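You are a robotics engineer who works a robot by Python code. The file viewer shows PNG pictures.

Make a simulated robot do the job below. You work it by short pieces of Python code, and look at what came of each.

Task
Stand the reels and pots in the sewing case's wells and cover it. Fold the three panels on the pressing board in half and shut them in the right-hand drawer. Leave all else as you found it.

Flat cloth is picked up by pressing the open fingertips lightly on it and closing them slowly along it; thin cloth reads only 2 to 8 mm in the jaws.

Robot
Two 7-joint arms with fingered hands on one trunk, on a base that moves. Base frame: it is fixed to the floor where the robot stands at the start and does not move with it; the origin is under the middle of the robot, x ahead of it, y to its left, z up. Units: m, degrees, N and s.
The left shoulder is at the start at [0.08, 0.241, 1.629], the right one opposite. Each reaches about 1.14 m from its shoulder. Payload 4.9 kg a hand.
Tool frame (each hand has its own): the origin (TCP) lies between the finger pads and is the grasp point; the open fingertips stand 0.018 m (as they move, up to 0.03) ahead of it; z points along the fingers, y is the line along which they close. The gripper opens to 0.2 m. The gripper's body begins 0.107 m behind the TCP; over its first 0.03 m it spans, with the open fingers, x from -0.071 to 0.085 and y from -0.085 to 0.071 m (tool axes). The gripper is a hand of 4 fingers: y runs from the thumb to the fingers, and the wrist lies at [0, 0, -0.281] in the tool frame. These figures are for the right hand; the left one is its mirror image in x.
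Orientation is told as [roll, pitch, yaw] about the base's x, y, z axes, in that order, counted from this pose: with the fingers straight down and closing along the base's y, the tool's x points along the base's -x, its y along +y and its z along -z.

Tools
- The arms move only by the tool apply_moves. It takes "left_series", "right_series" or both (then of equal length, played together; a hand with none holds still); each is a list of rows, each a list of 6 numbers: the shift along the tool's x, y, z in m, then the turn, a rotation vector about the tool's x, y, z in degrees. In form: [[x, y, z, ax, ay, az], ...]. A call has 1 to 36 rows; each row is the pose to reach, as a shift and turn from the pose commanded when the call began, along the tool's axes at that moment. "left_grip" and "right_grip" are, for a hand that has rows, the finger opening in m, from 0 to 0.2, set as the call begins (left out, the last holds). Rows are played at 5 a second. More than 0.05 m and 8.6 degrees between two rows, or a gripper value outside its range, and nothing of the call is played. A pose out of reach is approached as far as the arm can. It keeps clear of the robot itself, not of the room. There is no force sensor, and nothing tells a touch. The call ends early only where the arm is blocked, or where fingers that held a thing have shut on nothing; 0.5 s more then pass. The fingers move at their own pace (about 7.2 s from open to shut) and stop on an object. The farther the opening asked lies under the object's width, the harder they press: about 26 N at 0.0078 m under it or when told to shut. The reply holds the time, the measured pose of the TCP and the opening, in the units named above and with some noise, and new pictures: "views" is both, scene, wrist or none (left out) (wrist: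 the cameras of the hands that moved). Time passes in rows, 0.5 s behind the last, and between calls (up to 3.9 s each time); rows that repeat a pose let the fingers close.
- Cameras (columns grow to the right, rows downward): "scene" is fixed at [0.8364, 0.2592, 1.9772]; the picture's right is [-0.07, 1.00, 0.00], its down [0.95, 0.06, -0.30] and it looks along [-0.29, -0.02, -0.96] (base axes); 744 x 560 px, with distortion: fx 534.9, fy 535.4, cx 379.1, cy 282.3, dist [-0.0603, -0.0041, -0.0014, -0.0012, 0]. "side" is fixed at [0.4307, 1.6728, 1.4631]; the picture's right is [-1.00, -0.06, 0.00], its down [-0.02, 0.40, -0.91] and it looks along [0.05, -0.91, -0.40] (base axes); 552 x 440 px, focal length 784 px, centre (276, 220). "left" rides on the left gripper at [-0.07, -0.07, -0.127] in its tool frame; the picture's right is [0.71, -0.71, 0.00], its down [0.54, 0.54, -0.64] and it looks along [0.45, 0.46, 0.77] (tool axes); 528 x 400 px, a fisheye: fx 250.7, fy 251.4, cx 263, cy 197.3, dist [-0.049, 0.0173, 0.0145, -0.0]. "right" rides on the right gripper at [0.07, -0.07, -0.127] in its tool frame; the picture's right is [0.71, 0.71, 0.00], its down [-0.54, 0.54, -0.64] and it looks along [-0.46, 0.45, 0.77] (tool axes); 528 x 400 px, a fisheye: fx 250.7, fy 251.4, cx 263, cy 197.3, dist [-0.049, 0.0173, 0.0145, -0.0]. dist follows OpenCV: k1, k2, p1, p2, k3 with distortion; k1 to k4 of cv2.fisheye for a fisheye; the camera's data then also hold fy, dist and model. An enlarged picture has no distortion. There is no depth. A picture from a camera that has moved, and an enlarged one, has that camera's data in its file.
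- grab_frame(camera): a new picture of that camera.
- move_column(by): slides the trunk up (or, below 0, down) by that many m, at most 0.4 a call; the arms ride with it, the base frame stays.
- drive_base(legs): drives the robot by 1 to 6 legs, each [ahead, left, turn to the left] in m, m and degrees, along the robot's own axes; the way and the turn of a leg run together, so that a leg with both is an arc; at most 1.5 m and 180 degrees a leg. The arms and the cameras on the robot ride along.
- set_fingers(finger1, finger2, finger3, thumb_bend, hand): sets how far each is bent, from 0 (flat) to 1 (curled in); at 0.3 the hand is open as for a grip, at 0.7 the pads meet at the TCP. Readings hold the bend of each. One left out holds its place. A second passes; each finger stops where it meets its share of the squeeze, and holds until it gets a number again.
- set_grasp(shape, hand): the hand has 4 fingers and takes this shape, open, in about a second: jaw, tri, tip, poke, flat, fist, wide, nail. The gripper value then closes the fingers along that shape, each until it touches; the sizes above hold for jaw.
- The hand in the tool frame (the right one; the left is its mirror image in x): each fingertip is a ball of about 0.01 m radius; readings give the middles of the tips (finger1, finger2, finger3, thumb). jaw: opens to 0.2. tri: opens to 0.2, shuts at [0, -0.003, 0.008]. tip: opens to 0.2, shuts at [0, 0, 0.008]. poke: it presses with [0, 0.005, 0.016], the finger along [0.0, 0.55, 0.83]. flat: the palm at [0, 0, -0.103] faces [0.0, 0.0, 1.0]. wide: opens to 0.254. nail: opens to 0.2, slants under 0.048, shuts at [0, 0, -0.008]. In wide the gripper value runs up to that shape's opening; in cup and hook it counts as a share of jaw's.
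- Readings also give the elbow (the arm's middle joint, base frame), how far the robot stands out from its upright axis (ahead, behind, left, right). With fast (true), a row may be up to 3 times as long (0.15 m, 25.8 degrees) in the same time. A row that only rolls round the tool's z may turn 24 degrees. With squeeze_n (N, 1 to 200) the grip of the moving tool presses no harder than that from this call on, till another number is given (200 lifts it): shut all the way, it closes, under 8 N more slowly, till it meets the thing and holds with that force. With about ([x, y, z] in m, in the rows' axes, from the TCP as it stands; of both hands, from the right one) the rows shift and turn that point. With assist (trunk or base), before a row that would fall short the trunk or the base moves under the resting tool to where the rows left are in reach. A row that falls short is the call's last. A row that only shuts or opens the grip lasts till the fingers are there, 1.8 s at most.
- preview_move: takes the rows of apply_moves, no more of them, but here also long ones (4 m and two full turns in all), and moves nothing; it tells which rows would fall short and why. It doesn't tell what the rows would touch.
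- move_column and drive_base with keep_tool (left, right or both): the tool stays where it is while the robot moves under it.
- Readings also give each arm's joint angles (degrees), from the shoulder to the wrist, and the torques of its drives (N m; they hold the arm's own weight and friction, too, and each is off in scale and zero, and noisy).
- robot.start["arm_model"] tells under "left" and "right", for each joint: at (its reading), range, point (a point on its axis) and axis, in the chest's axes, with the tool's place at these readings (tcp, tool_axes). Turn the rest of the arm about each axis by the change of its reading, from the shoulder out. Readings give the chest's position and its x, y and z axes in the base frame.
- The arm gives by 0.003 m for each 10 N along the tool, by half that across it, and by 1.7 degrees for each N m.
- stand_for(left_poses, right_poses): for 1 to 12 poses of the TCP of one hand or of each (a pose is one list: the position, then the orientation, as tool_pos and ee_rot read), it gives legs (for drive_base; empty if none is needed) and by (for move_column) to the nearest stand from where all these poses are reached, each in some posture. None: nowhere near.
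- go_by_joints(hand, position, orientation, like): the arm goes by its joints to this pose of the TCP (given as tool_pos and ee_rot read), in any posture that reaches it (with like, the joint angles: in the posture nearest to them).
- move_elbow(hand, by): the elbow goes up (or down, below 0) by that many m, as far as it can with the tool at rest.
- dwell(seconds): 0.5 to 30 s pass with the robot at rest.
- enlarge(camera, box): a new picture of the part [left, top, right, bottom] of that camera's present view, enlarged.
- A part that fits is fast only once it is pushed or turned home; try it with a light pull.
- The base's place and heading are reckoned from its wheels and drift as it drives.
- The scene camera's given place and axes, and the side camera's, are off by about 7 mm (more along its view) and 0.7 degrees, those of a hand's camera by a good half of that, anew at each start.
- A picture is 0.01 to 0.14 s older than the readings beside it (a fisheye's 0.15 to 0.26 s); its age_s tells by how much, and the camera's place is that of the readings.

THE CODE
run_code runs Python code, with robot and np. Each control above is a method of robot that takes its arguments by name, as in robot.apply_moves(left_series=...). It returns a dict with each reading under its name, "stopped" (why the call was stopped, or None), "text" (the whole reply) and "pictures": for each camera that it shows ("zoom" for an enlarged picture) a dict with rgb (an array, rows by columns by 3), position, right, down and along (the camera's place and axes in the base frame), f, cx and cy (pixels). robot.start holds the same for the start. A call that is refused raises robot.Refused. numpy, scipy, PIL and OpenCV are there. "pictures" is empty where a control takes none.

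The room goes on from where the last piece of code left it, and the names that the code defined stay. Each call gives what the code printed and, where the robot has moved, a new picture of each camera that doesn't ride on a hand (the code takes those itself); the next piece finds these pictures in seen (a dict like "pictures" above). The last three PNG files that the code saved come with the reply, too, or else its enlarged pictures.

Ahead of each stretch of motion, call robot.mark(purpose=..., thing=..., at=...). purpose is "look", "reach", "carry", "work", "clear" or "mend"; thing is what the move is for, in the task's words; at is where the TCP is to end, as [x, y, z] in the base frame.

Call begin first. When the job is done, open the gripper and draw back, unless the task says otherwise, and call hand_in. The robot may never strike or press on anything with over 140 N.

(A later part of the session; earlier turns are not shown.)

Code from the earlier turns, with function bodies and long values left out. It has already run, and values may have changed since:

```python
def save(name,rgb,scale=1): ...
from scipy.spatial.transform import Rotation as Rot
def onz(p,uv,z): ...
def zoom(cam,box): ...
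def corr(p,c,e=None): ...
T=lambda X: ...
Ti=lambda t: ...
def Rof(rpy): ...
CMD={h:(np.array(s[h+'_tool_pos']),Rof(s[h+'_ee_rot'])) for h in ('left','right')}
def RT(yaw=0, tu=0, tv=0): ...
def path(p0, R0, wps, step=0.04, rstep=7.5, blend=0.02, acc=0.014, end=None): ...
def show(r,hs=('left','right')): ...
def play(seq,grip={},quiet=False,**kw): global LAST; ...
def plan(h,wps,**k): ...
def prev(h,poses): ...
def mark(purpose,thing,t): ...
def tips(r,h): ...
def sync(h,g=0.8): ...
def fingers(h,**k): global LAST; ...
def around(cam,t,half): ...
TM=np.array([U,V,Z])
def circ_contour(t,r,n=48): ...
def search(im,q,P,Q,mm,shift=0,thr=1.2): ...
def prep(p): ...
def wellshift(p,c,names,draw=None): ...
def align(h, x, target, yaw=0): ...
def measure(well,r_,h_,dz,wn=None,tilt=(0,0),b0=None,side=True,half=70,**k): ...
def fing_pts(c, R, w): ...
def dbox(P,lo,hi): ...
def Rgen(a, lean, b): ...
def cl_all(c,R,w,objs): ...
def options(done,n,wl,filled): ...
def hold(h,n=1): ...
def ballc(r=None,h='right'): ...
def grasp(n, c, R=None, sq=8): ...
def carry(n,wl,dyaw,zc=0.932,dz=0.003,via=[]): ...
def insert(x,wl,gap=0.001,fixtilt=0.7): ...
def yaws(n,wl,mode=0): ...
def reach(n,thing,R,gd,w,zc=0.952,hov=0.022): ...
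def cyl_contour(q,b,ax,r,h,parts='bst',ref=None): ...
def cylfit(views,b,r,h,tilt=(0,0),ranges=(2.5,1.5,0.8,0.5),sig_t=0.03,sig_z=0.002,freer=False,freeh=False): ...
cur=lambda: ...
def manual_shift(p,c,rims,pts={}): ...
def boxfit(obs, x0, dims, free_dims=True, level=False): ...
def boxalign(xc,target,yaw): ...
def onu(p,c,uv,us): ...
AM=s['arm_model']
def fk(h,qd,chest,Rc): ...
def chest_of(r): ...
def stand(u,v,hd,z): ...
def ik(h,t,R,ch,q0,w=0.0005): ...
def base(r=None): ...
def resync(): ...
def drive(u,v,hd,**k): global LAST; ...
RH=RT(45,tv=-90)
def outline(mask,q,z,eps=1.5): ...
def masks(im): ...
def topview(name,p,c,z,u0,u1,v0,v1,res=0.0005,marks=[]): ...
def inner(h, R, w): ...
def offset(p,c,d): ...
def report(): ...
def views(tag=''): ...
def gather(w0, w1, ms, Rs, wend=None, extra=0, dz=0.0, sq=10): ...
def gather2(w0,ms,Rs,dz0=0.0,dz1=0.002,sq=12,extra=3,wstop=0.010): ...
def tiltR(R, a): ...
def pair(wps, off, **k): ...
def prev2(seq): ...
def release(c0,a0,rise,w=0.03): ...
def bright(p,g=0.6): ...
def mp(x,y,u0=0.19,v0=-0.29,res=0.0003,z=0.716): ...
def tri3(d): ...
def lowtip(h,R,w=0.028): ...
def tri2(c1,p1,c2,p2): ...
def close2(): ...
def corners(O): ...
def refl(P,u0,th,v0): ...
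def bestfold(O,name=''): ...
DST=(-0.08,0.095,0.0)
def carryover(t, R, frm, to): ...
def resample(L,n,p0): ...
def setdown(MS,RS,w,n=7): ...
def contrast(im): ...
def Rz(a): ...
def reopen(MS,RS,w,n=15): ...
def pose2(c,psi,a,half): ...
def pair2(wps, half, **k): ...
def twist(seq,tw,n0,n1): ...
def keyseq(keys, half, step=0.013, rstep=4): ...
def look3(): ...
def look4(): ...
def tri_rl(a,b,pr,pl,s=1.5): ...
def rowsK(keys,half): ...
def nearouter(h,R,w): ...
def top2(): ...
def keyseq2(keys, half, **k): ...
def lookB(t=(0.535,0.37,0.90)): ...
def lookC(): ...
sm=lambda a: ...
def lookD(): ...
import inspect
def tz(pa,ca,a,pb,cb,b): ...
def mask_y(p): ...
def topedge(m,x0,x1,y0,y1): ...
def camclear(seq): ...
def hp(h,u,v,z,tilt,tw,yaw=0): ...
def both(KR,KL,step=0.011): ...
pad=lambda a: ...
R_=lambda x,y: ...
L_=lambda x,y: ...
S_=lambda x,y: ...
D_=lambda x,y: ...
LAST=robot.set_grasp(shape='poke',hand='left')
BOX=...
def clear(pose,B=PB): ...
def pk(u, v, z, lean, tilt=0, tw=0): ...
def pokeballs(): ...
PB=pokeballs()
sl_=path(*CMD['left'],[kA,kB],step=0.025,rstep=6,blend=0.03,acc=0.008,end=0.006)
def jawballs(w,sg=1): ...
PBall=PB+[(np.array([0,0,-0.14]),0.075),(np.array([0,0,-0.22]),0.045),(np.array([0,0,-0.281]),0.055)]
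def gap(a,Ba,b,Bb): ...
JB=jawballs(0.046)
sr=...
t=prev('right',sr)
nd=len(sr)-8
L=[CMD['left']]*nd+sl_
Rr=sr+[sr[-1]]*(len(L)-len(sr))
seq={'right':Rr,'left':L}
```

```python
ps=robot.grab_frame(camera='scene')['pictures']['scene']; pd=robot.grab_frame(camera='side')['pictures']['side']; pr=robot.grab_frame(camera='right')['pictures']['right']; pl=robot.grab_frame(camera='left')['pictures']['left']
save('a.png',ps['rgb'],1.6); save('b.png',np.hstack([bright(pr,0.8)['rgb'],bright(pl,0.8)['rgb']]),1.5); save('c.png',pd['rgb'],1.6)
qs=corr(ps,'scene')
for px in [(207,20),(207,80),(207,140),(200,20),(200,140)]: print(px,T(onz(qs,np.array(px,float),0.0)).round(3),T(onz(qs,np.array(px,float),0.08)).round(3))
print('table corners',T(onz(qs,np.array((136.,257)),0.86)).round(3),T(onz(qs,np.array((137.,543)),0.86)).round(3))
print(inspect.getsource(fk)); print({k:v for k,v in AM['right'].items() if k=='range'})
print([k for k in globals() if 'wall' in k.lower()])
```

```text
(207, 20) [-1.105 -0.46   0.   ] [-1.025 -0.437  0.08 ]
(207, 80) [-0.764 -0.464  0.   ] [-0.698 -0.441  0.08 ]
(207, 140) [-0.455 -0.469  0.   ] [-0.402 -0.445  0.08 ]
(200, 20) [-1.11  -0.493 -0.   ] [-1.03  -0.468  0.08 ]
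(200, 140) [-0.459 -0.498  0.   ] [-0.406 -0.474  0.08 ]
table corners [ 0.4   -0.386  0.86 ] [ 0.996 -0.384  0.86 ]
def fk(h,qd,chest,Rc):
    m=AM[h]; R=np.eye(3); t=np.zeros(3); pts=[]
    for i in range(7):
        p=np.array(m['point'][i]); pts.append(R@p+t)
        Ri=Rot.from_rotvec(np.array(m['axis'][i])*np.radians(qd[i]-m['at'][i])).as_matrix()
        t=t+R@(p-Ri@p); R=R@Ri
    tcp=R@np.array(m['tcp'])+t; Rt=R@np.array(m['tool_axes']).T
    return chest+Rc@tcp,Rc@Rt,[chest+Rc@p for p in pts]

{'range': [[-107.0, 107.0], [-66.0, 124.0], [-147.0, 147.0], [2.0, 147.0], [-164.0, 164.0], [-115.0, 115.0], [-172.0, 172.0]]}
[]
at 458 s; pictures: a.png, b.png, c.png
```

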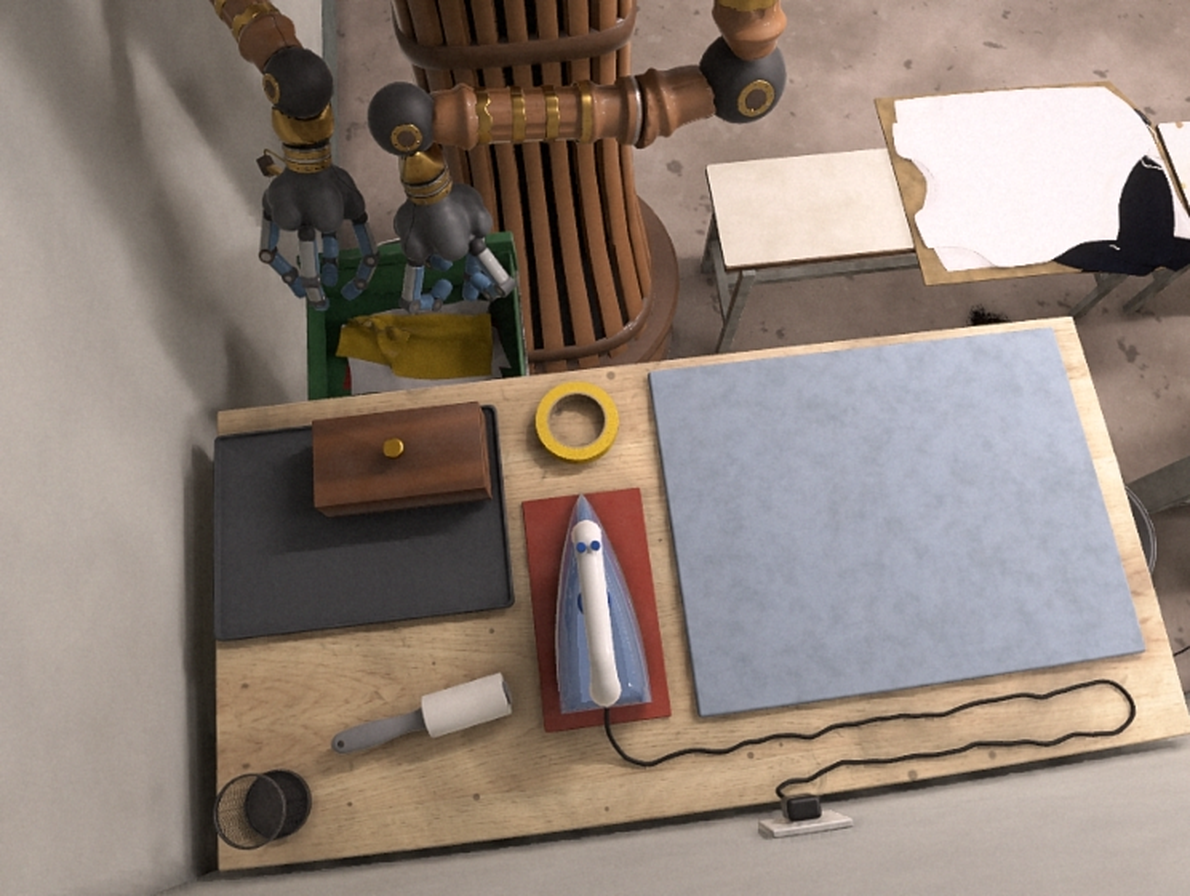

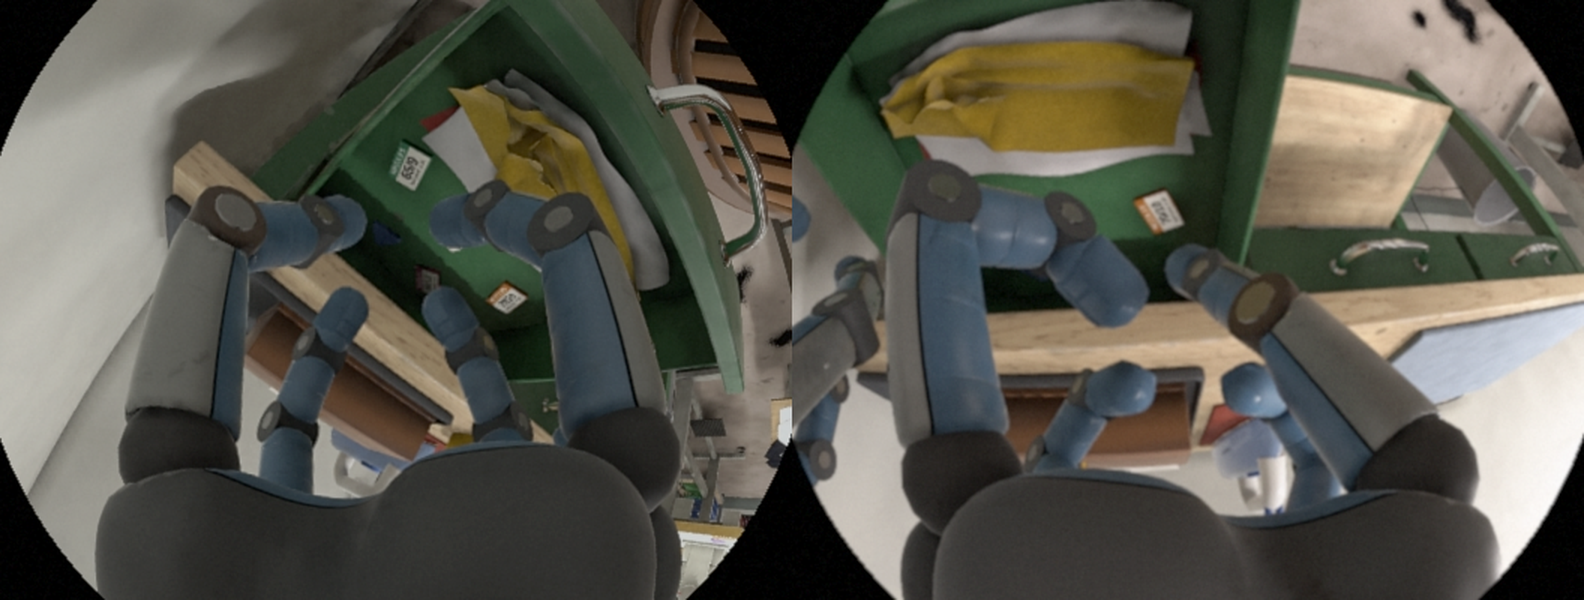

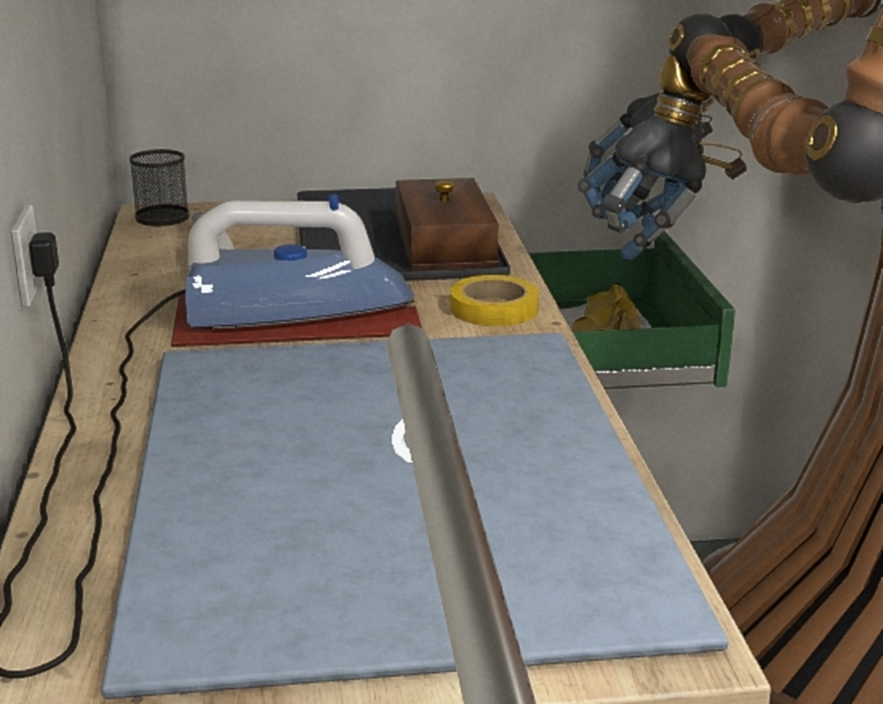

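```python
ch=(np.array(LAST['chest position']),np.array(LAST['chest axes']).T)
q=np.array(LAST['right_joint angles']); p,Rt,pts=fk('right',q,*ch); print(T(p).round(3),[T(a).round(3).tolist() for a in pts])
q0=np.array([3.8,-36.2,3.2,130.9,-2.1,-76.3,-50.6])
print(ik('right',T(CMD['right'][0]),CMD['right'][1],ch,q0))
for t,tv in [((0.22,-0.17,0.90),-35),((0.12,-0.14,0.88),-35),((0.07,-0.117,0.85),-35),((0.07,-0.117,0.78),-35),((0.07,-0.117,0.78),-45),((0.095,-0.117,0.757),-45),((0.095,-0.117,0.757),-60),((0.095,-0.117,0.757),-90),((0.055,-0.117,0.757),-90),((0.068,-0.125,0.86),-81),((0.135,-0.168,0.89),-65),((0.25,-0.117,0.757),-55),((0.42,-0.117,0.757),-60),((0.42,-0.117,0.757),-75),((0.42,-0.117,0.757),-90)]:
    for yaw in (45,-45):
        print(t,tv,yaw,ik('right',t,RT(yaw,tv=tv),ch,np.r_[q0[:6],-50 if yaw<0 else -140]))
```

```text
[ 0.24  -0.22   0.898] [[-0.004, -0.149, 1.658], [-0.004, -0.149, 1.548], [-0.087, -0.218, 1.468], [-0.256, -0.37, 1.25], [-0.147, -0.316, 1.185], [0.093, -0.179, 1.133], [0.13, -0.19, 1.074]]
(array([  3., -48.,   4., 132.,  -4., -52., -89.]), np.float64(0.0), array([-0.31, -0.13,  1.22]))
(0.22, -0.17, 0.9) -35 45 (array([   2.,  -53.,    3.,  133.,    6.,  -44., -141.]), np.float64(0.0), array([-0.34, -0.14,  1.25]))
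(0.22, -0.17, 0.9) -35 -45 (array([  2., -53.,   3., 133.,   6., -44., -51.]), np.float64(0.0), array([-0.34, -0.14,  1.25]))
(0.12, -0.14, 0.88) -35 45 (array([  17.,  -66.,    0.,  130.,   19.,  -32., -166.]), np.float64(0.0), array([-0.38, -0.03,  1.33]))
(0.12, -0.14, 0.88) -35 -45 (array([  3., -66.,  -1., 130.,   2., -29., -50.]), np.float64(0.0), array([-0.39, -0.12,  1.33]))
(0.07, -0.117, 0.85) -35 45 (array([-26., -66.,  -9., 124., -46., -34., -75.]), np.float64(0.0), array([-0.36, -0.31,  1.33]))
(0.07, -0.117, 0.85) -35 -45 (array([-26., -66.,  -9., 124., -46., -34.,  15.]), np.float64(0.0), array([-0.36, -0.31,  1.33]))
(0.07, -0.117, 0.78) -35 45 (array([   5.,  -63.,   -3.,  113.,    1.,  -15., -141.]), np.float64(0.0), array([-0.38, -0.11,  1.31]))
(0.07, -0.117, 0.78) -35 -45 (array([  5., -63.,  -3., 113.,   1., -15., -51.]), np.float64(0.0), array([-0.38, -0.11,  1.31]))
(0.07, -0.117, 0.78) -45 45 (array([   4.,  -63.,   -3.,  106.,   -2.,    2., -136.]), np.float64(0.0), array([-0.38, -0.12,  1.31]))
(0.07, -0.117, 0.78) -45 -45 (array([  4., -63.,  -3., 106.,  -2.,   2., -46.]), np.float64(0.0), array([-0.38, -0.12,  1.31]))
(0.095, -0.117, 0.757) -45 45 (array([   4.,  -59.,   -3.,  103.,   -2.,    1., -137.]), np.float64(0.0), array([-0.36, -0.12,  1.28]))
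(0.095, -0.117, 0.757) -45 -45 (array([  4., -59.,  -3., 103.,  -2.,   1., -47.]), np.float64(0.0), array([-0.36, -0.12,  1.28]))
(0.095, -0.117, 0.757) -60 45 (array([   5.,  -56.,   -2.,   90.,   -5.,   26., -134.]), np.float64(0.0), array([-0.35, -0.12,  1.26]))
(0.095, -0.117, 0.757) -60 -45 (array([  5., -56.,  -2.,  90.,  -5.,  26., -44.]), np.float64(0.0), array([-0.35, -0.12,  1.26]))
(0.095, -0.117, 0.757) -90 45 (array([   7.,  -38.,   -1.,   51.,   -7.,   77., -134.]), np.float64(0.0), array([-0.24, -0.12,  1.17]))
(0.095, -0.117, 0.757) -90 -45 (array([  7., -38.,  -1.,  51.,  -7.,  77., -44.]), np.float64(0.0), array([-0.24, -0.12,  1.17]))
(0.055, -0.117, 0.757) -90 45 (array([   7.,  -38.,   -1.,   47.,   -7.,   81., -134.]), np.float64(0.0), array([-0.25, -0.12,  1.17]))
(0.055, -0.117, 0.757) -90 -45 (array([  7., -38.,  -1.,  47.,  -7.,  81., -44.]), np.float64(0.0), array([-0.25, -0.12,  1.17]))
(0.068, -0.125, 0.86) -81 45 (array([   4.,  -60.,   -1.,   88.,   -5.,   53., -133.]), np.float64(0.0), array([-0.37, -0.12,  1.29]))
(0.068, -0.125, 0.86) -81 -45 (array([  4., -60.,  -1.,  88.,  -5.,  53., -43.]), np.float64(0.0), array([-0.37, -0.12,  1.29]))
(0.135, -0.168, 0.89) -65 45 (array([  -1.,  -65.,    2.,  112.,   -3.,   18., -130.]), np.float64(0.0), array([-0.39, -0.16,  1.32]))
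(0.135, -0.168, 0.89) -65 -45 (array([ -1., -65.,   2., 112.,  -3.,  18., -40.]), np.float64(0.0), array([-0.39, -0.16,  1.32]))
(0.25, -0.117, 0.757) -55 45 (array([   5.,  -44.,   -4.,   97.,   -2.,    2., -137.]), np.float64(0.0), array([-0.29, -0.12,  1.2 ]))
(0.25, -0.117, 0.757) -55 -45 (array([  5., -44.,  -4.,  97.,  -2.,   2., -47.]), np.float64(0.0), array([-0.29, -0.12,  1.2 ]))
(0.42, -0.117, 0.757) -60 45 (array([   8.,  -27.,   -7.,   88.,   -4.,   -2., -134.]), np.float64(0.0), array([-0.17, -0.12,  1.13]))
(0.42, -0.117, 0.757) -60 -45 (array([  8., -27.,  -7.,  88.,  -4.,  -2., -44.]), np.float64(0.0), array([-0.17, -0.12,  1.13]))
(0.42, -0.117, 0.757) -75 45 (array([   1.,  -24.,   -5.,   75.,    8.,   24., -144.]), np.float64(0.0), array([-0.14, -0.14,  1.12]))
(0.42, -0.117, 0.757) -75 -45 (array([  1., -24.,  -5.,  75.,   8.,  24., -54.]), np.float64(0.0), array([-0.14, -0.14,  1.12]))
(0.42, -0.117, 0.757) -90 45 (array([  -5.,  -15.,   -3.,   54.,   10.,   52., -142.]), np.float64(0.0), array([-0.08, -0.15,  1.11]))
(0.42, -0.117, 0.757) -90 -45 (array([ -5., -15.,  -3.,  54.,  10.,  52., -52.]), np.float64(0.0), array([-0.08, -0.15,  1.11]))
at 458 s; pictures: none, as the robot has not moved
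```

```python
qn=np.array(LAST['right_joint angles'])
BOX['handle']=((0.088,-0.19,0.75),(0.138,-0.045,0.764))
def jpath(qa,qb,n=12,pr_=True):
    out=[]
    for s in np.linspace(0,1,n+1):
        p,Rt,pts=fk('right',qa+(qb-qa)*s,*ch); c=clear((p,Rt),JB); g=gap((p,Rt),JB,CMD['left'],PBall)
        out.append((min(c['front'],c['handle'],c['right']),g))
        if pr_: print(round(s,2),T(p).round(3),(TM@Rt)[:,2].round(2),'elbow',T(pts[3]).round(2),c['front'],c['handle'],c['right'],'gap',g)
    return np.min(out,axis=0)
for t,tv in [((0.055,-0.117,0.757),-90),((0.04,-0.117,0.80),-90),((0.04,-0.117,0.83),-90),((0.05,-0.12,0.86),-88),((0.05,-0.15,0.86),-88),((0.03,-0.15,0.83),-92)]:
    for yaw,q7 in ((45,-134),(-45,-44)):
        qb,e,el=ik('right',t,RT(yaw,tv=tv),ch,np.array([5,-45,-1,60,-5,70,q7])); print(t,tv,yaw,qb,e,el,jpath(qn,qb,pr_=False))
qb,e,el=ik('right',(0.04,-0.117,0.83),RT(45,tv=-90),ch,np.array([5,-45,-1,60,-5,70,-134])); jpath(qn,qb)
```

```text
(0.055, -0.117, 0.757) -90 45 [   6.  -38.   -1.   47.   -5.   81. -135.] 0.0 [-0.25 -0.12  1.17] [-0.045  0.024]
(0.055, -0.117, 0.757) -90 -45 [  6. -38.  -1.  47.  -5.  81. -45.] 0.0 [-0.25 -0.12  1.17] [-0.045  0.025]
(0.04, -0.117, 0.8) -90 45 [   5.  -47.   -1.   60.   -5.   76. -135.] 0.0 [-0.3  -0.12  1.21] [-0.018  0.024]
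(0.04, -0.117, 0.8) -90 -45 [  5. -47.  -1.  60.  -5.  76. -45.] 0.0 [-0.3  -0.12  1.21] [-0.018  0.025]
(0.04, -0.117, 0.83) -90 45 [   5.  -51.   -1.   69.   -5.   73. -134.] 0.0 [-0.33 -0.12  1.24] [-0.013  0.024]
(0.04, -0.117, 0.83) -90 -45 [  5. -51.  -1.  69.  -5.  73. -44.] 0.0 [-0.33 -0.12  1.24] [-0.013  0.022]
(0.05, -0.12, 0.86) -88 45 [   5.  -57.   -1.   79.   -5.   65. -134.] 0.0 [-0.35 -0.12  1.27] [-0.013  0.025]
(0.05, -0.12, 0.86) -88 -45 [  5. -57.  -1.  79.  -5.  65. -44.] 0.0 [-0.35 -0.12  1.27] [-0.013  0.021]
(0.05, -0.15, 0.86) -88 45 [   1.  -56.    1.   79.   -2.   65. -134.] 0.0 [-0.35 -0.14  1.27] [-0.013  0.025]
(0.05, -0.15, 0.86) -88 -45 [  1. -56.   1.  79.  -2.  65. -44.] 0.0 [-0.35 -0.14  1.27] [-0.013  0.02 ]
(0.03, -0.15, 0.83) -92 45 [   0.  -50.    1.   65.   -1.   77. -134.] 0.0 [-0.32 -0.14  1.23] [-0.013  0.023]
(0.03, -0.15, 0.83) -92 -45 [  0. -50.   1.  65.  -1.  77. -44.] 0.0 [-0.32 -0.14  1.23] [-0.013  0.022]
0.0 [ 0.24  -0.22   0.898] [ 0.53 -0.15 -0.84] elbow [-0.26 -0.37  1.25] 0.061 0.119 0.084 gap 0.027
0.08 [ 0.24  -0.21   0.866] [ 0.57 -0.07 -0.82] elbow [-0.27 -0.35  1.25] 0.032 0.089 0.063 gap 0.024
0.17 [ 0.235 -0.199  0.839] [ 0.61 -0.01 -0.79] elbow [-0.28 -0.33  1.25] 0.004 0.061 0.047 gap 0.027
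0.25 [ 0.228 -0.189  0.816] [ 0.66  0.06 -0.75] elbow [-0.29 -0.31  1.25] -0.013 0.034 0.04 gap 0.035
0.33 [ 0.218 -0.179  0.799] [ 0.71  0.11 -0.7 ] elbow [-0.3  -0.29  1.24] -0.013 0.01 0.037 gap 0.043
0.42 [ 0.206 -0.17   0.787] [ 0.76  0.15 -0.64] elbow [-0.31 -0.27  1.24] -0.013 -0.007 0.037 gap 0.052
0.5 [ 0.19  -0.161  0.78 ] [ 0.81  0.17 -0.56] elbow [-0.32 -0.25  1.24] -0.013 -0.013 0.039 gap 0.052
0.58 [ 0.173 -0.153  0.778] [ 0.86  0.18 -0.48] elbow [-0.32 -0.23  1.24] -0.013 -0.011 0.046 gap 0.058
0.67 [ 0.153 -0.146  0.781] [ 0.91  0.17 -0.39] elbow [-0.32 -0.21  1.24] -0.013 -0.01 0.058 gap 0.07
0.75 [ 0.131 -0.14   0.788] [ 0.94  0.15 -0.29] elbow [-0.33 -0.18  1.24] -0.013 -0.013 0.079 gap 0.083
0.83 [ 0.105 -0.133  0.8  ] [ 0.98  0.11 -0.19] elbow [-0.33 -0.16  1.24] 0.005 -0.013 0.103 gap 0.095
0.92 [ 0.077 -0.127  0.815] [ 0.99  0.06 -0.09] elbow [-0.33 -0.14  1.24] 0.04 0.011 0.13 gap 0.106
1.0 [ 0.046 -0.119  0.834] [1.   0.   0.02] elbow [-0.32 -0.12  1.23] 0.07 0.044 0.151 gap 0.125
at 458 s; pictures: none, as the robot has not moved
```

```python
FL=[(0.245,-0.106,0.755,20,-4,0),(0.245,-0.15,0.735,22,-4,0),(0.258,-0.172,0.737,24,-2,0),(0.272,-0.20,0.741,28,0,0),(0.278,-0.23,0.741,32,0,0)]
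ql0=np.array(LAST['left_joint angles'])
for back,dn in ((0.12,0),(0.15,0),(0.15,0.05),(0.18,0.05),(0.18,0.08),(0.20,0.08)):
    c2=(ch[0]+Ti(np.array([-back,0,-dn])),ch[1]); print('back',back,'down',dn)
    for k in (FL[0],FL[-1]):
        p=pk(*k); print('  L',ik('left',T(p[0]),p[1],c2,ql0))
    for t,tv in (((0.243-back,-0.22,0.897-dn),-32),((0.06,-0.15,0.85),-50),((0.055,-0.117,0.80),-70),((0.055,-0.117,0.757),-90),((0.422,-0.117,0.757),-90)):
        print('  R',t,tv,ik('right',t,RT(45,tv=tv),c2,np.array([5,-45,-1,90,-5,-tv*1.5-90,-134])))
```

```text
back 0.12 down 0
  L (array([  9.,  38., -99.,  73.,  48., -59.,  29.]), np.float64(0.0), array([0.16, 0.33, 1.19]))
  L (array([-11.,  45., -98.,  54.,  62., -34.,  28.]), np.float64(0.0), array([0.18, 0.23, 1.23]))
  R (0.123, -0.22, 0.897) -32 (array([  16.,  -46.,    6.,  131.,   18.,  -56., -160.]), np.float64(0.0), array([-0.41, -0.07,  1.21]))
  R (0.06, -0.15, 0.85) -50 (array([  -1.,  -59.,    0.,  117.,   -4.,   -8., -131.]), np.float64(0.0), array([-0.49, -0.15,  1.28]))
  R (0.055, -0.117, 0.8) -70 (array([   5.,  -51.,   -3.,   92.,   -6.,   29., -134.]), np.float64(0.0), array([-0.45, -0.12,  1.24]))
  R (0.055, -0.117, 0.757) -90 (array([   7.,  -35.,   -3.,   56.,   -6.,   68., -134.]), np.float64(0.0), array([-0.34, -0.12,  1.16]))
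  R (0.422, -0.117, 0.757) -90 (array([  -5.,   -1.,   -2.,   41.,    9.,   50., -141.]), np.float64(0.0), array([-0.09, -0.14,  1.1 ]))
back 0.15 down 0
  L (array([  6.,  41., -99.,  69.,  53., -56.,  26.]), np.float64(0.0), array([0.14, 0.32, 1.21]))
  L (array([-14.,  46., -97.,  48.,  70., -33.,  21.]), np.float64(0.0), array([0.15, 0.21, 1.24]))
  R (0.093, -0.22, 0.897) -32 (array([  16.,  -46.,    6.,  131.,   18.,  -56., -160.]), np.float64(0.0), array([-0.44, -0.07,  1.21]))
  R (0.06, -0.15, 0.85) -50 (array([  -1.,  -56.,    0.,  118.,   -3.,  -12., -131.]), np.float64(0.0), array([-0.5 , -0.16,  1.26]))
  R (0.055, -0.117, 0.8) -70 (array([   5.,  -49.,   -3.,   93.,   -6.,   27., -134.]), np.float64(0.0), array([-0.46, -0.12,  1.22]))
  R (0.055, -0.117, 0.757) -90 (array([   8.,  -33.,   -3.,   57.,   -6.,   66., -134.]), np.float64(0.0), array([-0.36, -0.12,  1.15]))
  R (0.422, -0.117, 0.757) -90 (array([  -5.,    4.,   -2.,   35.,    8.,   51., -140.]), np.float64(0.0), array([-0.08, -0.14,  1.1 ]))
back 0.15 down 0.05
  L (array([ 10.,  43., -98.,  78.,  52., -63.,  29.]), np.float64(0.0), array([0.15, 0.34, 1.17]))
  L (array([ -7.,  48., -98.,  60.,  62., -40.,  29.]), np.float64(0.0), array([0.17, 0.25, 1.2 ]))
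  R (0.093, -0.22, 0.847) -32 (array([  16.,  -46.,    6.,  131.,   18.,  -56., -160.]), np.float64(0.0), array([-0.44, -0.07,  1.16]))
  R (0.06, -0.15, 0.85) -50 (array([  -1.,  -59.,    0.,  126.,   -3.,  -16., -132.]), np.float64(0.0), array([-0.52, -0.16,  1.23]))
  R (0.055, -0.117, 0.8) -70 (array([   5.,  -54.,   -3.,  102.,   -6.,   22., -133.]), np.float64(0.0), array([-0.49, -0.12,  1.2 ]))
  R (0.055, -0.117, 0.757) -90 (array([   7.,  -40.,   -3.,   72.,   -6.,   58., -134.]), np.float64(0.0), array([-0.41, -0.11,  1.13]))
  R (0.422, -0.117, 0.757) -90 (array([  -3.,   -5.,   -3.,   56.,    9.,   39., -142.]), np.float64(0.0), array([-0.15, -0.15,  1.05]))
back 0.18 down 0.05
  L (array([  8.,  45., -98.,  73.,  56., -60.,  27.]), np.float64(0.0), array([0.14, 0.33, 1.18]))
  L (array([-10.,  50., -97.,  54.,  69., -38.,  22.]), np.float64(0.0), array([0.14, 0.23, 1.21]))
  R (0.063, -0.22, 0.847) -32 (array([  16.,  -46.,    6.,  131.,   18.,  -56., -160.]), np.float64(0.0), array([-0.47, -0.07,  1.16]))
  R (0.06, -0.15, 0.85) -50 (array([  -1.,  -56.,    0.,  126.,   -1.,  -20., -133.]), np.float64(0.0), array([-0.53, -0.15,  1.21]))
  R (0.055, -0.117, 0.8) -70 (array([   5.,  -51.,   -4.,  103.,   -5.,   19., -134.]), np.float64(0.0), array([-0.51, -0.12,  1.19]))
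  R (0.055, -0.117, 0.757) -90 (array([   7.,  -38.,   -4.,   73.,   -5.,   56., -134.]), np.float64(0.0), array([-0.43, -0.12,  1.12]))
  R (0.422, -0.117, 0.757) -90 (array([  -4.,   -1.,   -2.,   52.,    9.,   40., -142.]), np.float64(0.0), array([-0.15, -0.15,  1.05]))
back 0.18 down 0.08
  L (array([ 10.,  47., -98.,  78.,  56., -64.,  29.]), np.float64(0.0), array([0.14, 0.34, 1.16]))
  L (array([ -7.,  51., -97.,  60.,  66., -42.,  27.]), np.float64(0.0), array([0.16, 0.25, 1.18]))
  R (0.063, -0.22, 0.8170000000000001) -32 (array([  16.,  -46.,    6.,  131.,   18.,  -56., -160.]), np.float64(0.0), array([-0.47, -0.07,  1.13]))
  R (0.06, -0.15, 0.85) -50 (array([  -1.,  -57.,    0.,  130.,   -1.,  -23., -134.]), np.float64(0.0), array([-0.54, -0.15,  1.19]))
  R (0.055, -0.117, 0.8) -70 (array([   5.,  -54.,   -4.,  108.,   -5.,   16., -134.]), np.float64(0.0), array([-0.52, -0.12,  1.17]))
  R (0.055, -0.117, 0.757) -90 (array([   6.,  -42.,   -3.,   80.,   -5.,   52., -134.]), np.float64(0.0), array([-0.45, -0.11,  1.11]))
  R (0.422, -0.117, 0.757) -90 (array([  -3.,   -5.,   -3.,   61.,    9.,   34., -143.]), np.float64(0.0), array([-0.18, -0.15,  1.02]))
back 0.2 down 0.08
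  L (array([  8.,  48., -97.,  75.,  59., -62.,  27.]), np.float64(0.0), array([0.13, 0.34, 1.17]))
  L (array([ -8.,  52., -97.,  56.,  70., -41.,  22.]), np.float64(0.0), array([0.14, 0.24, 1.19]))
  R (0.04299999999999998, -0.22, 0.8170000000000001) -32 (array([  16.,  -46.,    6.,  131.,   18.,  -56., -160.]), np.float64(0.0), array([-0.49, -0.07,  1.13]))
  R (0.06, -0.15, 0.85) -50 (array([  -1.,  -55.,    0.,  130.,   -0.,  -25., -135.]), np.float64(0.0), array([-0.54, -0.15,  1.17]))
  R (0.055, -0.117, 0.8) -70 (array([   5.,  -52.,   -4.,  108.,   -5.,   14., -134.]), np.float64(0.0), array([-0.53, -0.12,  1.16]))
  R (0.055, -0.117, 0.757) -90 (array([   6.,  -40.,   -4.,   80.,   -5.,   50., -134.]), np.float64(0.0), array([-0.46, -0.12,  1.1 ]))
  R (0.422, -0.117, 0.757) -90 (array([  -3.,   -2.,   -2.,   59.,    9.,   34., -143.]), np.float64(0.0), array([-0.18, -0.15,  1.02]))
at 458 s; pictures: none, as the robot has not moved
```

```python
Rb=RT(-45,tv=-32)
for t in [(0.235,-0.225,0.90),(0.235,-0.23,0.91),(0.22,-0.23,0.90)]:
    qb,e,el=ik('right',t,Rb,ch,np.array([-3,-48,4,132,-3,-52,-45])); print(t,qb,e,el,jpath(qn,qb,pr_=False))
qb,e,el=ik('right',(0.235,-0.23,0.905),Rb,ch,np.array([-3,-48,4,132,-3,-52,-45])); jpath(qn,qb,n=6); print(qb)
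ch0=ch
for back in (0.18,0.22):
    ch=(ch0[0]+Ti(np.array([-back,0,0])),ch0[1])
    qe,e,el=ik('right',(0.045,-0.117,0.757),RT(-45,tv=-90),ch,np.array([5,-35,-1,60,-5,70,-44])); print(back,qe,el)
    jpath(qb,qe,n=8)
    print(ik('right',(0.422,-0.117,0.757),RT(-45,tv=-90),ch,qe),ik('right',(0.422,-0.117,0.757),RT(-45,tv=-80),ch,qe))
    p=pk(*FL[-1]); print('  L',ik('left',T(p[0]),p[1],ch,ql0))
ch=ch0
```

```text
(0.235, -0.225, 0.9) [  5. -48.  10. 132.  16. -53. -62.] 0.0 [-0.31 -0.13  1.22] [0.049 0.027]
(0.235, -0.23, 0.91) [  7. -48.  11. 133.  18. -55. -63.] 0.0 [-0.31 -0.12  1.22] [0.05  0.027]
(0.22, -0.23, 0.9) [  5. -50.  11. 132.  18. -52. -62.] 0.0 [-0.32 -0.13  1.23] [0.044 0.027]
0.0 [ 0.24  -0.22   0.898] [ 0.53 -0.15 -0.84] elbow [-0.26 -0.37  1.25] 0.061 0.119 0.084 gap 0.027
0.17 [ 0.229 -0.222  0.892] [ 0.48 -0.13 -0.87] elbow [-0.28 -0.33  1.24] 0.054 0.111 0.081 gap 0.033
0.33 [ 0.222 -0.222  0.889] [ 0.46 -0.1  -0.88] elbow [-0.3  -0.29  1.24] 0.05 0.107 0.077 gap 0.038
0.5 [ 0.219 -0.222  0.889] [ 0.45 -0.07 -0.89] elbow [-0.31 -0.25  1.23] 0.051 0.107 0.075 gap 0.043
0.67 [ 0.221 -0.222  0.892] [ 0.46 -0.04 -0.89] elbow [-0.31 -0.2   1.23] 0.056 0.112 0.076 gap 0.047
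0.83 [ 0.226 -0.225  0.899] [ 0.49 -0.01 -0.87] elbow [-0.31 -0.16  1.22] 0.067 0.122 0.079 gap 0.052
1.0 [ 0.234 -0.232  0.908] [ 0.53 -0.   -0.85] elbow [-0.31 -0.12  1.22] 0.08 0.136 0.084 gap 0.06
[  7. -48.  11. 133.  18. -55. -63.]
0.18 [  8. -32.  -4.  58.  -6.  64. -44.] [-0.38 -0.12  1.15]
0.0 [ 0.054 -0.232  0.908] [ 0.53 -0.   -0.85] elbow [-0.49 -0.12  1.22] 0.102 0.122 0.128 gap 0.129
0.12 [ 0.08  -0.246  0.863] [ 0.62 -0.07 -0.78] elbow [-0.47 -0.12  1.21] 0.052 0.073 0.08 gap 0.126
0.25 [ 0.097 -0.252  0.825] [ 0.7  -0.13 -0.7 ] elbow [-0.46 -0.12  1.2 ] 0.012 0.039 0.043 gap 0.121
0.38 [ 0.108 -0.249  0.794] [ 0.78 -0.17 -0.6 ] elbow [-0.45 -0.12  1.19] -0.007 0.01 0.018 gap 0.124
0.5 [ 0.111 -0.237  0.772] [ 0.85 -0.19 -0.5 ] elbow [-0.44 -0.12  1.18] -0.008 -0.004 0.015 gap 0.129
0.62 [ 0.107 -0.215  0.757] [ 0.91 -0.17 -0.38] elbow [-0.42 -0.12  1.17] -0.002 -0.003 0.034 gap 0.135
0.75 [ 0.095 -0.185  0.75 ] [ 0.96 -0.13 -0.26] elbow [-0.41 -0.12  1.16] 0.013 -0.008 0.066 gap 0.146
0.88 [ 0.074 -0.15   0.751] [ 0.99 -0.07 -0.13] elbow [-0.4  -0.12  1.15] 0.038 -0.005 0.108 gap 0.156
1.0 [ 0.044 -0.112  0.759] [1.   0.01 0.  ] elbow [-0.38 -0.12  1.15] 0.073 0.026 0.157 gap 0.168
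(array([ -4.,   9.,  -4.,  27.,   9.,  54., -50.]), np.float64(0.0), array([-0.07, -0.14,  1.11])) (array([ -1.,  -0.,  -5.,  51.,  11.,  30., -53.]), np.float64(0.0), array([-0.15, -0.14,  1.1 ]))
  L (array([-17.,  48., -96.,  40.,  80., -32.,  11.]), np.float64(0.0), array([0.12, 0.19, 1.25]))
0.22 [  8. -29.  -5.  58.  -5.  61. -45.] [-0.4  -0.12  1.14]
0.0 [ 0.014 -0.232  0.908] [ 0.53 -0.   -0.85] elbow [-0.53 -0.12  1.22] 0.127 0.141 0.152 gap 0.149
0.12 [ 0.043 -0.244  0.864] [ 0.62 -0.07 -0.78] elbow [-0.51 -0.12  1.21] 0.077 0.088 0.104 gap 0.151
0.25 [ 0.065 -0.249  0.826] [ 0.7  -0.12 -0.7 ] elbow [-0.5  -0.12  1.19] 0.04 0.048 0.067 gap 0.142
0.38 [ 0.08  -0.245  0.796] [ 0.78 -0.16 -0.6 ] elbow [-0.48 -0.12  1.18] 0.021 0.021 0.043 gap 0.139
0.5 [ 0.089 -0.232  0.773] [ 0.85 -0.17 -0.5 ] elbow [-0.47 -0.12  1.17] 0.014 0.004 0.037 gap 0.14
0.62 [ 0.09  -0.211  0.758] [ 0.91 -0.16 -0.38] elbow [-0.45 -0.12  1.16] 0.015 -0.002 0.048 gap 0.144
0.75 [ 0.084 -0.182  0.751] [ 0.96 -0.13 -0.26] elbow [-0.43 -0.12  1.15] 0.024 -0.007 0.075 gap 0.152
0.88 [ 0.069 -0.148  0.751] [ 0.99 -0.07 -0.13] elbow [-0.42 -0.12  1.14] 0.043 -0.003 0.112 gap 0.159
1.0 [ 0.045 -0.112  0.758] [1.   0.01 0.  ] elbow [-0.4  -0.12  1.14] 0.072 0.025 0.156 gap 0.168
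(array([ -1.,  20., -18.,  11.,  21.,  59., -50.]), np.float64(0.047), array([-0.03, -0.13,  1.14])) (array([ -1.,   6.,  -5.,  44.,  11.,  31., -53.]), np.float64(0.0), array([-0.14, -0.14,  1.11]))
  L (array([-26.,  50., -94.,  24., 101., -33.,  -7.]), np.float64(0.0), array([0.07, 0.15, 1.26]))
at 458 s; pictures: none, as the robot has not moved
```

```python
tb=np.array([0.235,-0.212,0.905]); qb,e,el=ik('right',tb,Rb,ch,np.array([0,-48,3,132,0,-52,-48])); print(qb,el,jpath(qn,qb,pr_=False))
eul=Rot.from_matrix(Rb@Rof([0,0,0]).T).as_euler('xyz',degrees=True); print(eul,np.abs(Rof(eul)-Rb).max())
assert np.abs(Rof(eul)-Rb).max()<1e-6
mark('mend','drawer',tb)
LAST=robot.go_by_joints(hand='right',position=Ti(tb).tolist(),orientation=eul.tolist(),like=[float(x) for x in qb])
print(LAST['stopped']); resync(); show(LAST)
print(base(),DST)
```

```text
[  7. -49.   8. 133.  14. -54. -61.] [-0.31 -0.12  1.22] [0.047 0.027]
[ 23.8382 -22.0064 -39.1505] 4.440892098500626e-16
None
t 461.3 stopped None
  left T [ 0.2715 -0.0192  0.8895] err mm [0. 0. 0.] deg [0. 0. 0.] grip 0.0 elbowT [0.144 0.363 1.123] q [27.4, 20.0, -108.8, 107.1, 0.4, -104.4, 38.0]
  right T [ 0.2344 -0.2123  0.9051] err mm [0. 0. 0.] deg [0. 0. 0.] grip 0.0458 elbowT [-0.314 -0.129  1.226] q [4.3, -49.3, 8.7, 133.2, 13.9, -52.9, -58.8]
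[-0.0815  0.091  -0.35  ] (-0.08, 0.095, 0.0)
at 461 s; pictures: scene, side
```

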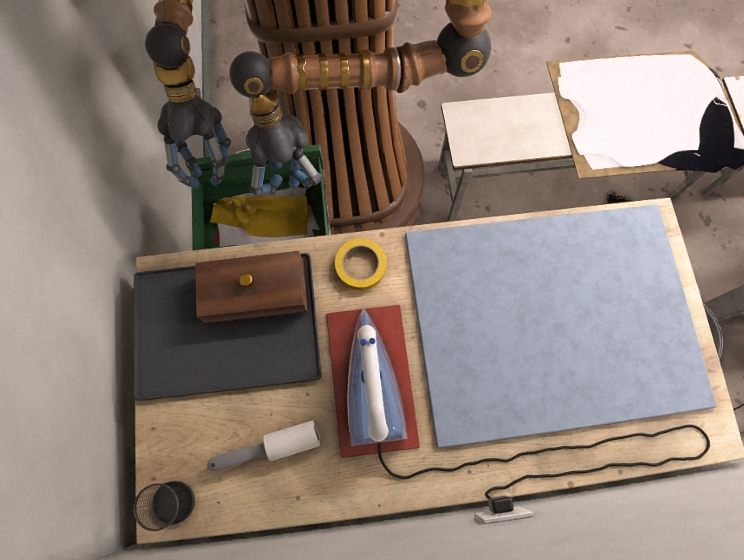

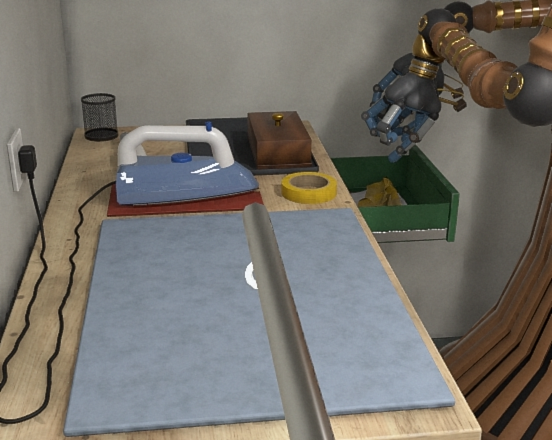

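```python
print([gap((CMD['right'][0]+Ti(np.array([-d,0,0])),CMD['right'][1]),JB,CMD['left'],PBall) for d in np.linspace(0,0.16,5)])
mark('reach','drawer',[0.075,-0.21,0.905])
LAST=robot.drive_base(legs=[[-0.16,0.0,0.0]],keep_tool='left'); print(LAST['stopped'],base(),LAST['chest position']); resync(); show(LAST)
ch=(np.array(LAST['chest position']),np.array(LAST['chest axes']).T)
pl=robot.grab_frame(camera='left')['pictures']['left']; pr=robot.grab_frame(camera='right')['pictures']['right']
save('a.png',np.hstack([bright(pl,0.7)['rgb'],bright(pr,0.7)['rgb']]),1.5)
```

```text
[0.04, 0.052, 0.063, 0.081, 0.102]
None [-0.2409  0.0932 -0.85  ] [-0.2513, 0.0477, 1.5478]
t 465.0 stopped None
  left T [ 0.2708 -0.0219  0.8897] err mm [0. 0. 0.] deg [0. 0. 0.] grip 0.0 elbowT [0.058 0.344 1.153] q [14.3, 27.8, -86.2, 94.1, 8.9, -96.5, 28.3]
  right T [ 0.0734 -0.2128  0.9051] err mm [0. 0. 0.] deg [0. 0. 0.] grip 0.0458 elbowT [-0.474 -0.126  1.226] q [4.3, -49.4, 8.7, 133.3, 13.8, -52.8, -58.7]
at 465 s; pictures: scene, side, a.png
```

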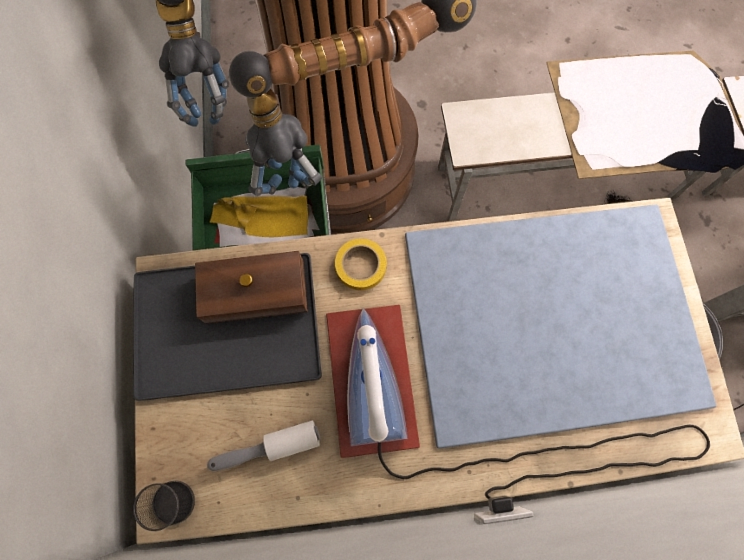

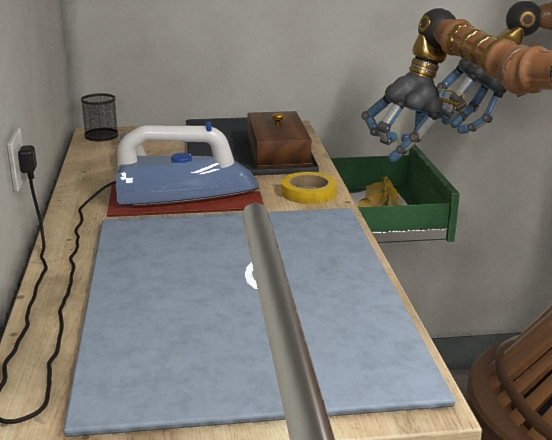

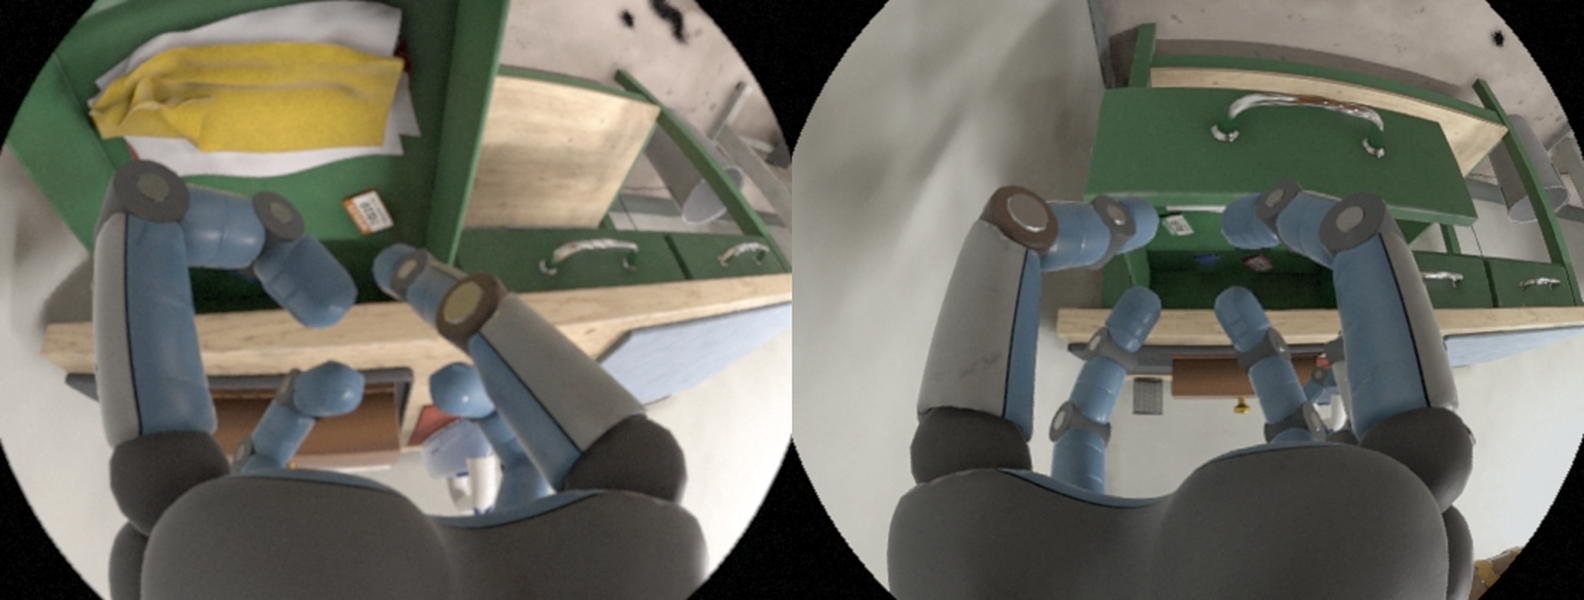

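```python
BALL=np.array(LAST['left_fingertips'][3]); print(BALL)
kA=pk(0.245,-0.098,0.83,18,0,0); kB=pk(0.246,-0.108,0.740,20,-4,0)
sl_=path(*CMD['left'],[kA,kB],step=0.025,rstep=6,blend=0.03,acc=0.008,end=0.005)
SW=[(0.246,-0.15,0.735,22,-4,0),(0.258,-0.172,0.736,24,-2,0),(0.272,-0.20,0.740,28,0,0),(0.278,-0.228,0.741,32,0,0)]
sw=path(*kB,[pk(*k) for k in SW],step=0.013,rstep=6,blend=0.01,acc=0.006,end=0.005)
print(prev('left',sl_+sw))
for p in sl_+sw: print(T(p[0]).round(3),clear(p,PB),gap(CMD['right'],JB,p,PBall))
```

```text
[0.0001 0.     0.0078]
every row is in reach
left fingertips at the last pose, as now bent (base frame): [[0.292, -0.179, 0.793], [0.339, -0.17, 0.794], [0.331, -0.127, 0.773], [0.316, -0.173, 0.741]]
[ 0.27  -0.025  0.888] {'front': 0.09, 'right': 0.204, 'left': 0.103, 'table': 0.103, 'handle': 0.145, 'low': 0.885} 0.1
[ 0.267 -0.033  0.882] {'front': 0.087, 'right': 0.198, 'left': 0.104, 'table': 0.101, 'handle': 0.141, 'low': 0.883} 0.096
[ 0.262 -0.047  0.872] {'front': 0.081, 'right': 0.188, 'left': 0.106, 'table': 0.099, 'handle': 0.135, 'low': 0.878} 0.089
[ 0.256 -0.065  0.86 ] {'front': 0.073, 'right': 0.176, 'left': 0.1, 'table': 0.091, 'handle': 0.128, 'low': 0.872} 0.08
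[ 0.25  -0.081  0.847] {'front': 0.066, 'right': 0.164, 'left': 0.095, 'table': 0.082, 'handle': 0.12, 'low': 0.859} 0.072
[ 0.246 -0.093  0.831] {'front': 0.055, 'right': 0.15, 'left': 0.084, 'table': 0.075, 'handle': 0.109, 'low': 0.837} 0.07
[ 0.245 -0.099  0.809] {'front': 0.041, 'right': 0.134, 'left': 0.07, 'table': 0.074, 'handle': 0.092, 'low': 0.814} 0.072
[ 0.246 -0.102  0.787] {'front': 0.03, 'right': 0.122, 'left': 0.059, 'table': 0.072, 'handle': 0.077, 'low': 0.791} 0.081
[ 0.246 -0.104  0.77 ] {'front': 0.022, 'right': 0.113, 'left': 0.055, 'table': 0.072, 'handle': 0.067, 'low': 0.773} 0.088
[ 0.246 -0.105  0.758] {'front': 0.016, 'right': 0.108, 'left': 0.055, 'table': 0.071, 'handle': 0.061, 'low': 0.76} 0.092
[ 0.246 -0.106  0.75 ] {'front': 0.013, 'right': 0.105, 'left': 0.056, 'table': 0.071, 'handle': 0.058, 'low': 0.752} 0.095
[ 0.246 -0.106  0.748] {'front': 0.012, 'right': 0.105, 'left': 0.056, 'table': 0.072, 'handle': 0.056, 'low': 0.749} 0.096
[ 0.246 -0.109  0.747] {'front': 0.012, 'right': 0.102, 'left': 0.059, 'table': 0.072, 'handle': 0.056, 'low': 0.749} 0.094
[ 0.246 -0.119  0.746] {'front': 0.012, 'right': 0.093, 'left': 0.068, 'table': 0.072, 'handle': 0.056, 'low': 0.747} 0.087
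[ 0.246 -0.131  0.745] {'front': 0.012, 'right': 0.081, 'left': 0.08, 'table': 0.072, 'handle': 0.055, 'low': 0.745} 0.079
[ 0.247 -0.144  0.743] {'front': 0.012, 'right': 0.069, 'left': 0.093, 'table': 0.071, 'handle': 0.055, 'low': 0.743} 0.071
[ 0.251 -0.156  0.743] {'front': 0.015, 'right': 0.059, 'left': 0.104, 'table': 0.068, 'handle': 0.058, 'low': 0.743} 0.066
[ 0.257 -0.168  0.743] {'front': 0.021, 'right': 0.051, 'left': 0.114, 'table': 0.062, 'handle': 0.063, 'low': 0.743} 0.062
[ 0.263 -0.179  0.745] {'front': 0.026, 'right': 0.044, 'left': 0.125, 'table': 0.057, 'handle': 0.071, 'low': 0.743} 0.06
[ 0.269 -0.191  0.746] {'front': 0.031, 'right': 0.036, 'left': 0.135, 'table': 0.052, 'handle': 0.079, 'low': 0.744} 0.058
[ 0.273 -0.203  0.747] {'front': 0.035, 'right': 0.028, 'left': 0.146, 'table': 0.048, 'handle': 0.087, 'low': 0.744} 0.057
[ 0.276 -0.214  0.748] {'front': 0.034, 'right': 0.018, 'left': 0.157, 'table': 0.045, 'handle': 0.089, 'low': 0.743} 0.057
[ 0.277 -0.222  0.748] {'front': 0.034, 'right': 0.012, 'left': 0.164, 'table': 0.043, 'handle': 0.089, 'low': 0.742} 0.057
[ 0.278 -0.225  0.748] {'front': 0.034, 'right': 0.01, 'left': 0.166, 'table': 0.043, 'handle': 0.089, 'low': 0.742} 0.057
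at 465 s; pictures: scene, side
```

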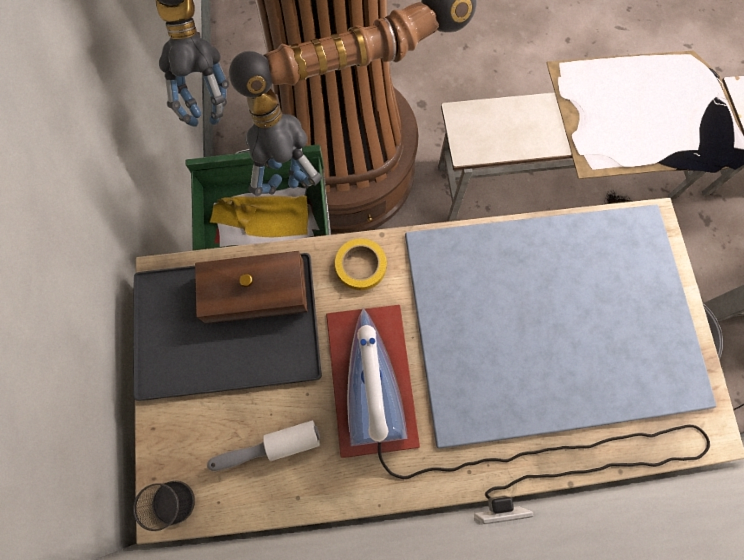

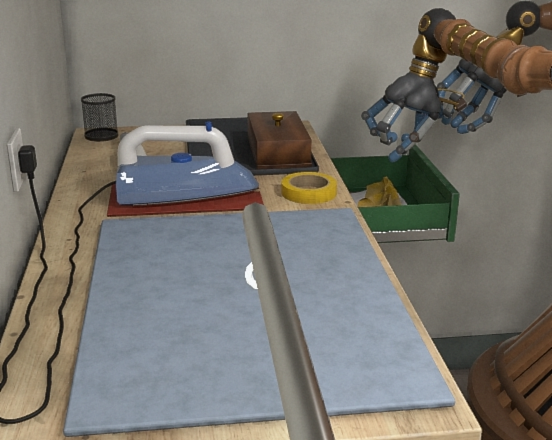

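```python
kB=pk(0.243,-0.110,0.739,20,-4,0)
sl_=path(*CMD['left'],[kA,kB],step=0.025,rstep=6,blend=0.03,acc=0.008,end=0.005)
mark('mend','yellow panel',T(kB[0]))
play({'left':sl_})
print(LAST['left_fingertips'][3],T(tips(LAST,'left')[3]).round(4))
def lookP():
    pl=robot.grab_frame(camera='left')['pictures']['left']
    zl=zoom('left',[130,70,370,310]); zs=zoom('scene',[190,165,330,255]); zd=around('side',np.array([0.26,-0.17,0.76]),36)
    save('a.png',bright(zl,0.7)['rgb'],1.7); save('b.png',bright(zs,0.7)['rgb'],1.4); save('c.png',bright(zd,0.7)['rgb'],1.4)
    return pl,zl,zs,zd
pl,zl,zs,zd=lookP()
```

```text
t 467.8 stopped None
  left T [ 0.2435 -0.1083  0.7467] err mm [ 0.  -0.1  0.1] deg [-0.1 -0.1  0.2] grip 0.0 elbowT [0.06  0.297 1.157] q [1.2, 27.4, -71.8, 64.9, 37.6, -65.3, 12.6]
[0.0001, 0.0, 0.0078] [ 0.243  -0.1101  0.7391]
at 468 s; pictures: scene, side, a.png, b.png, c.png
```

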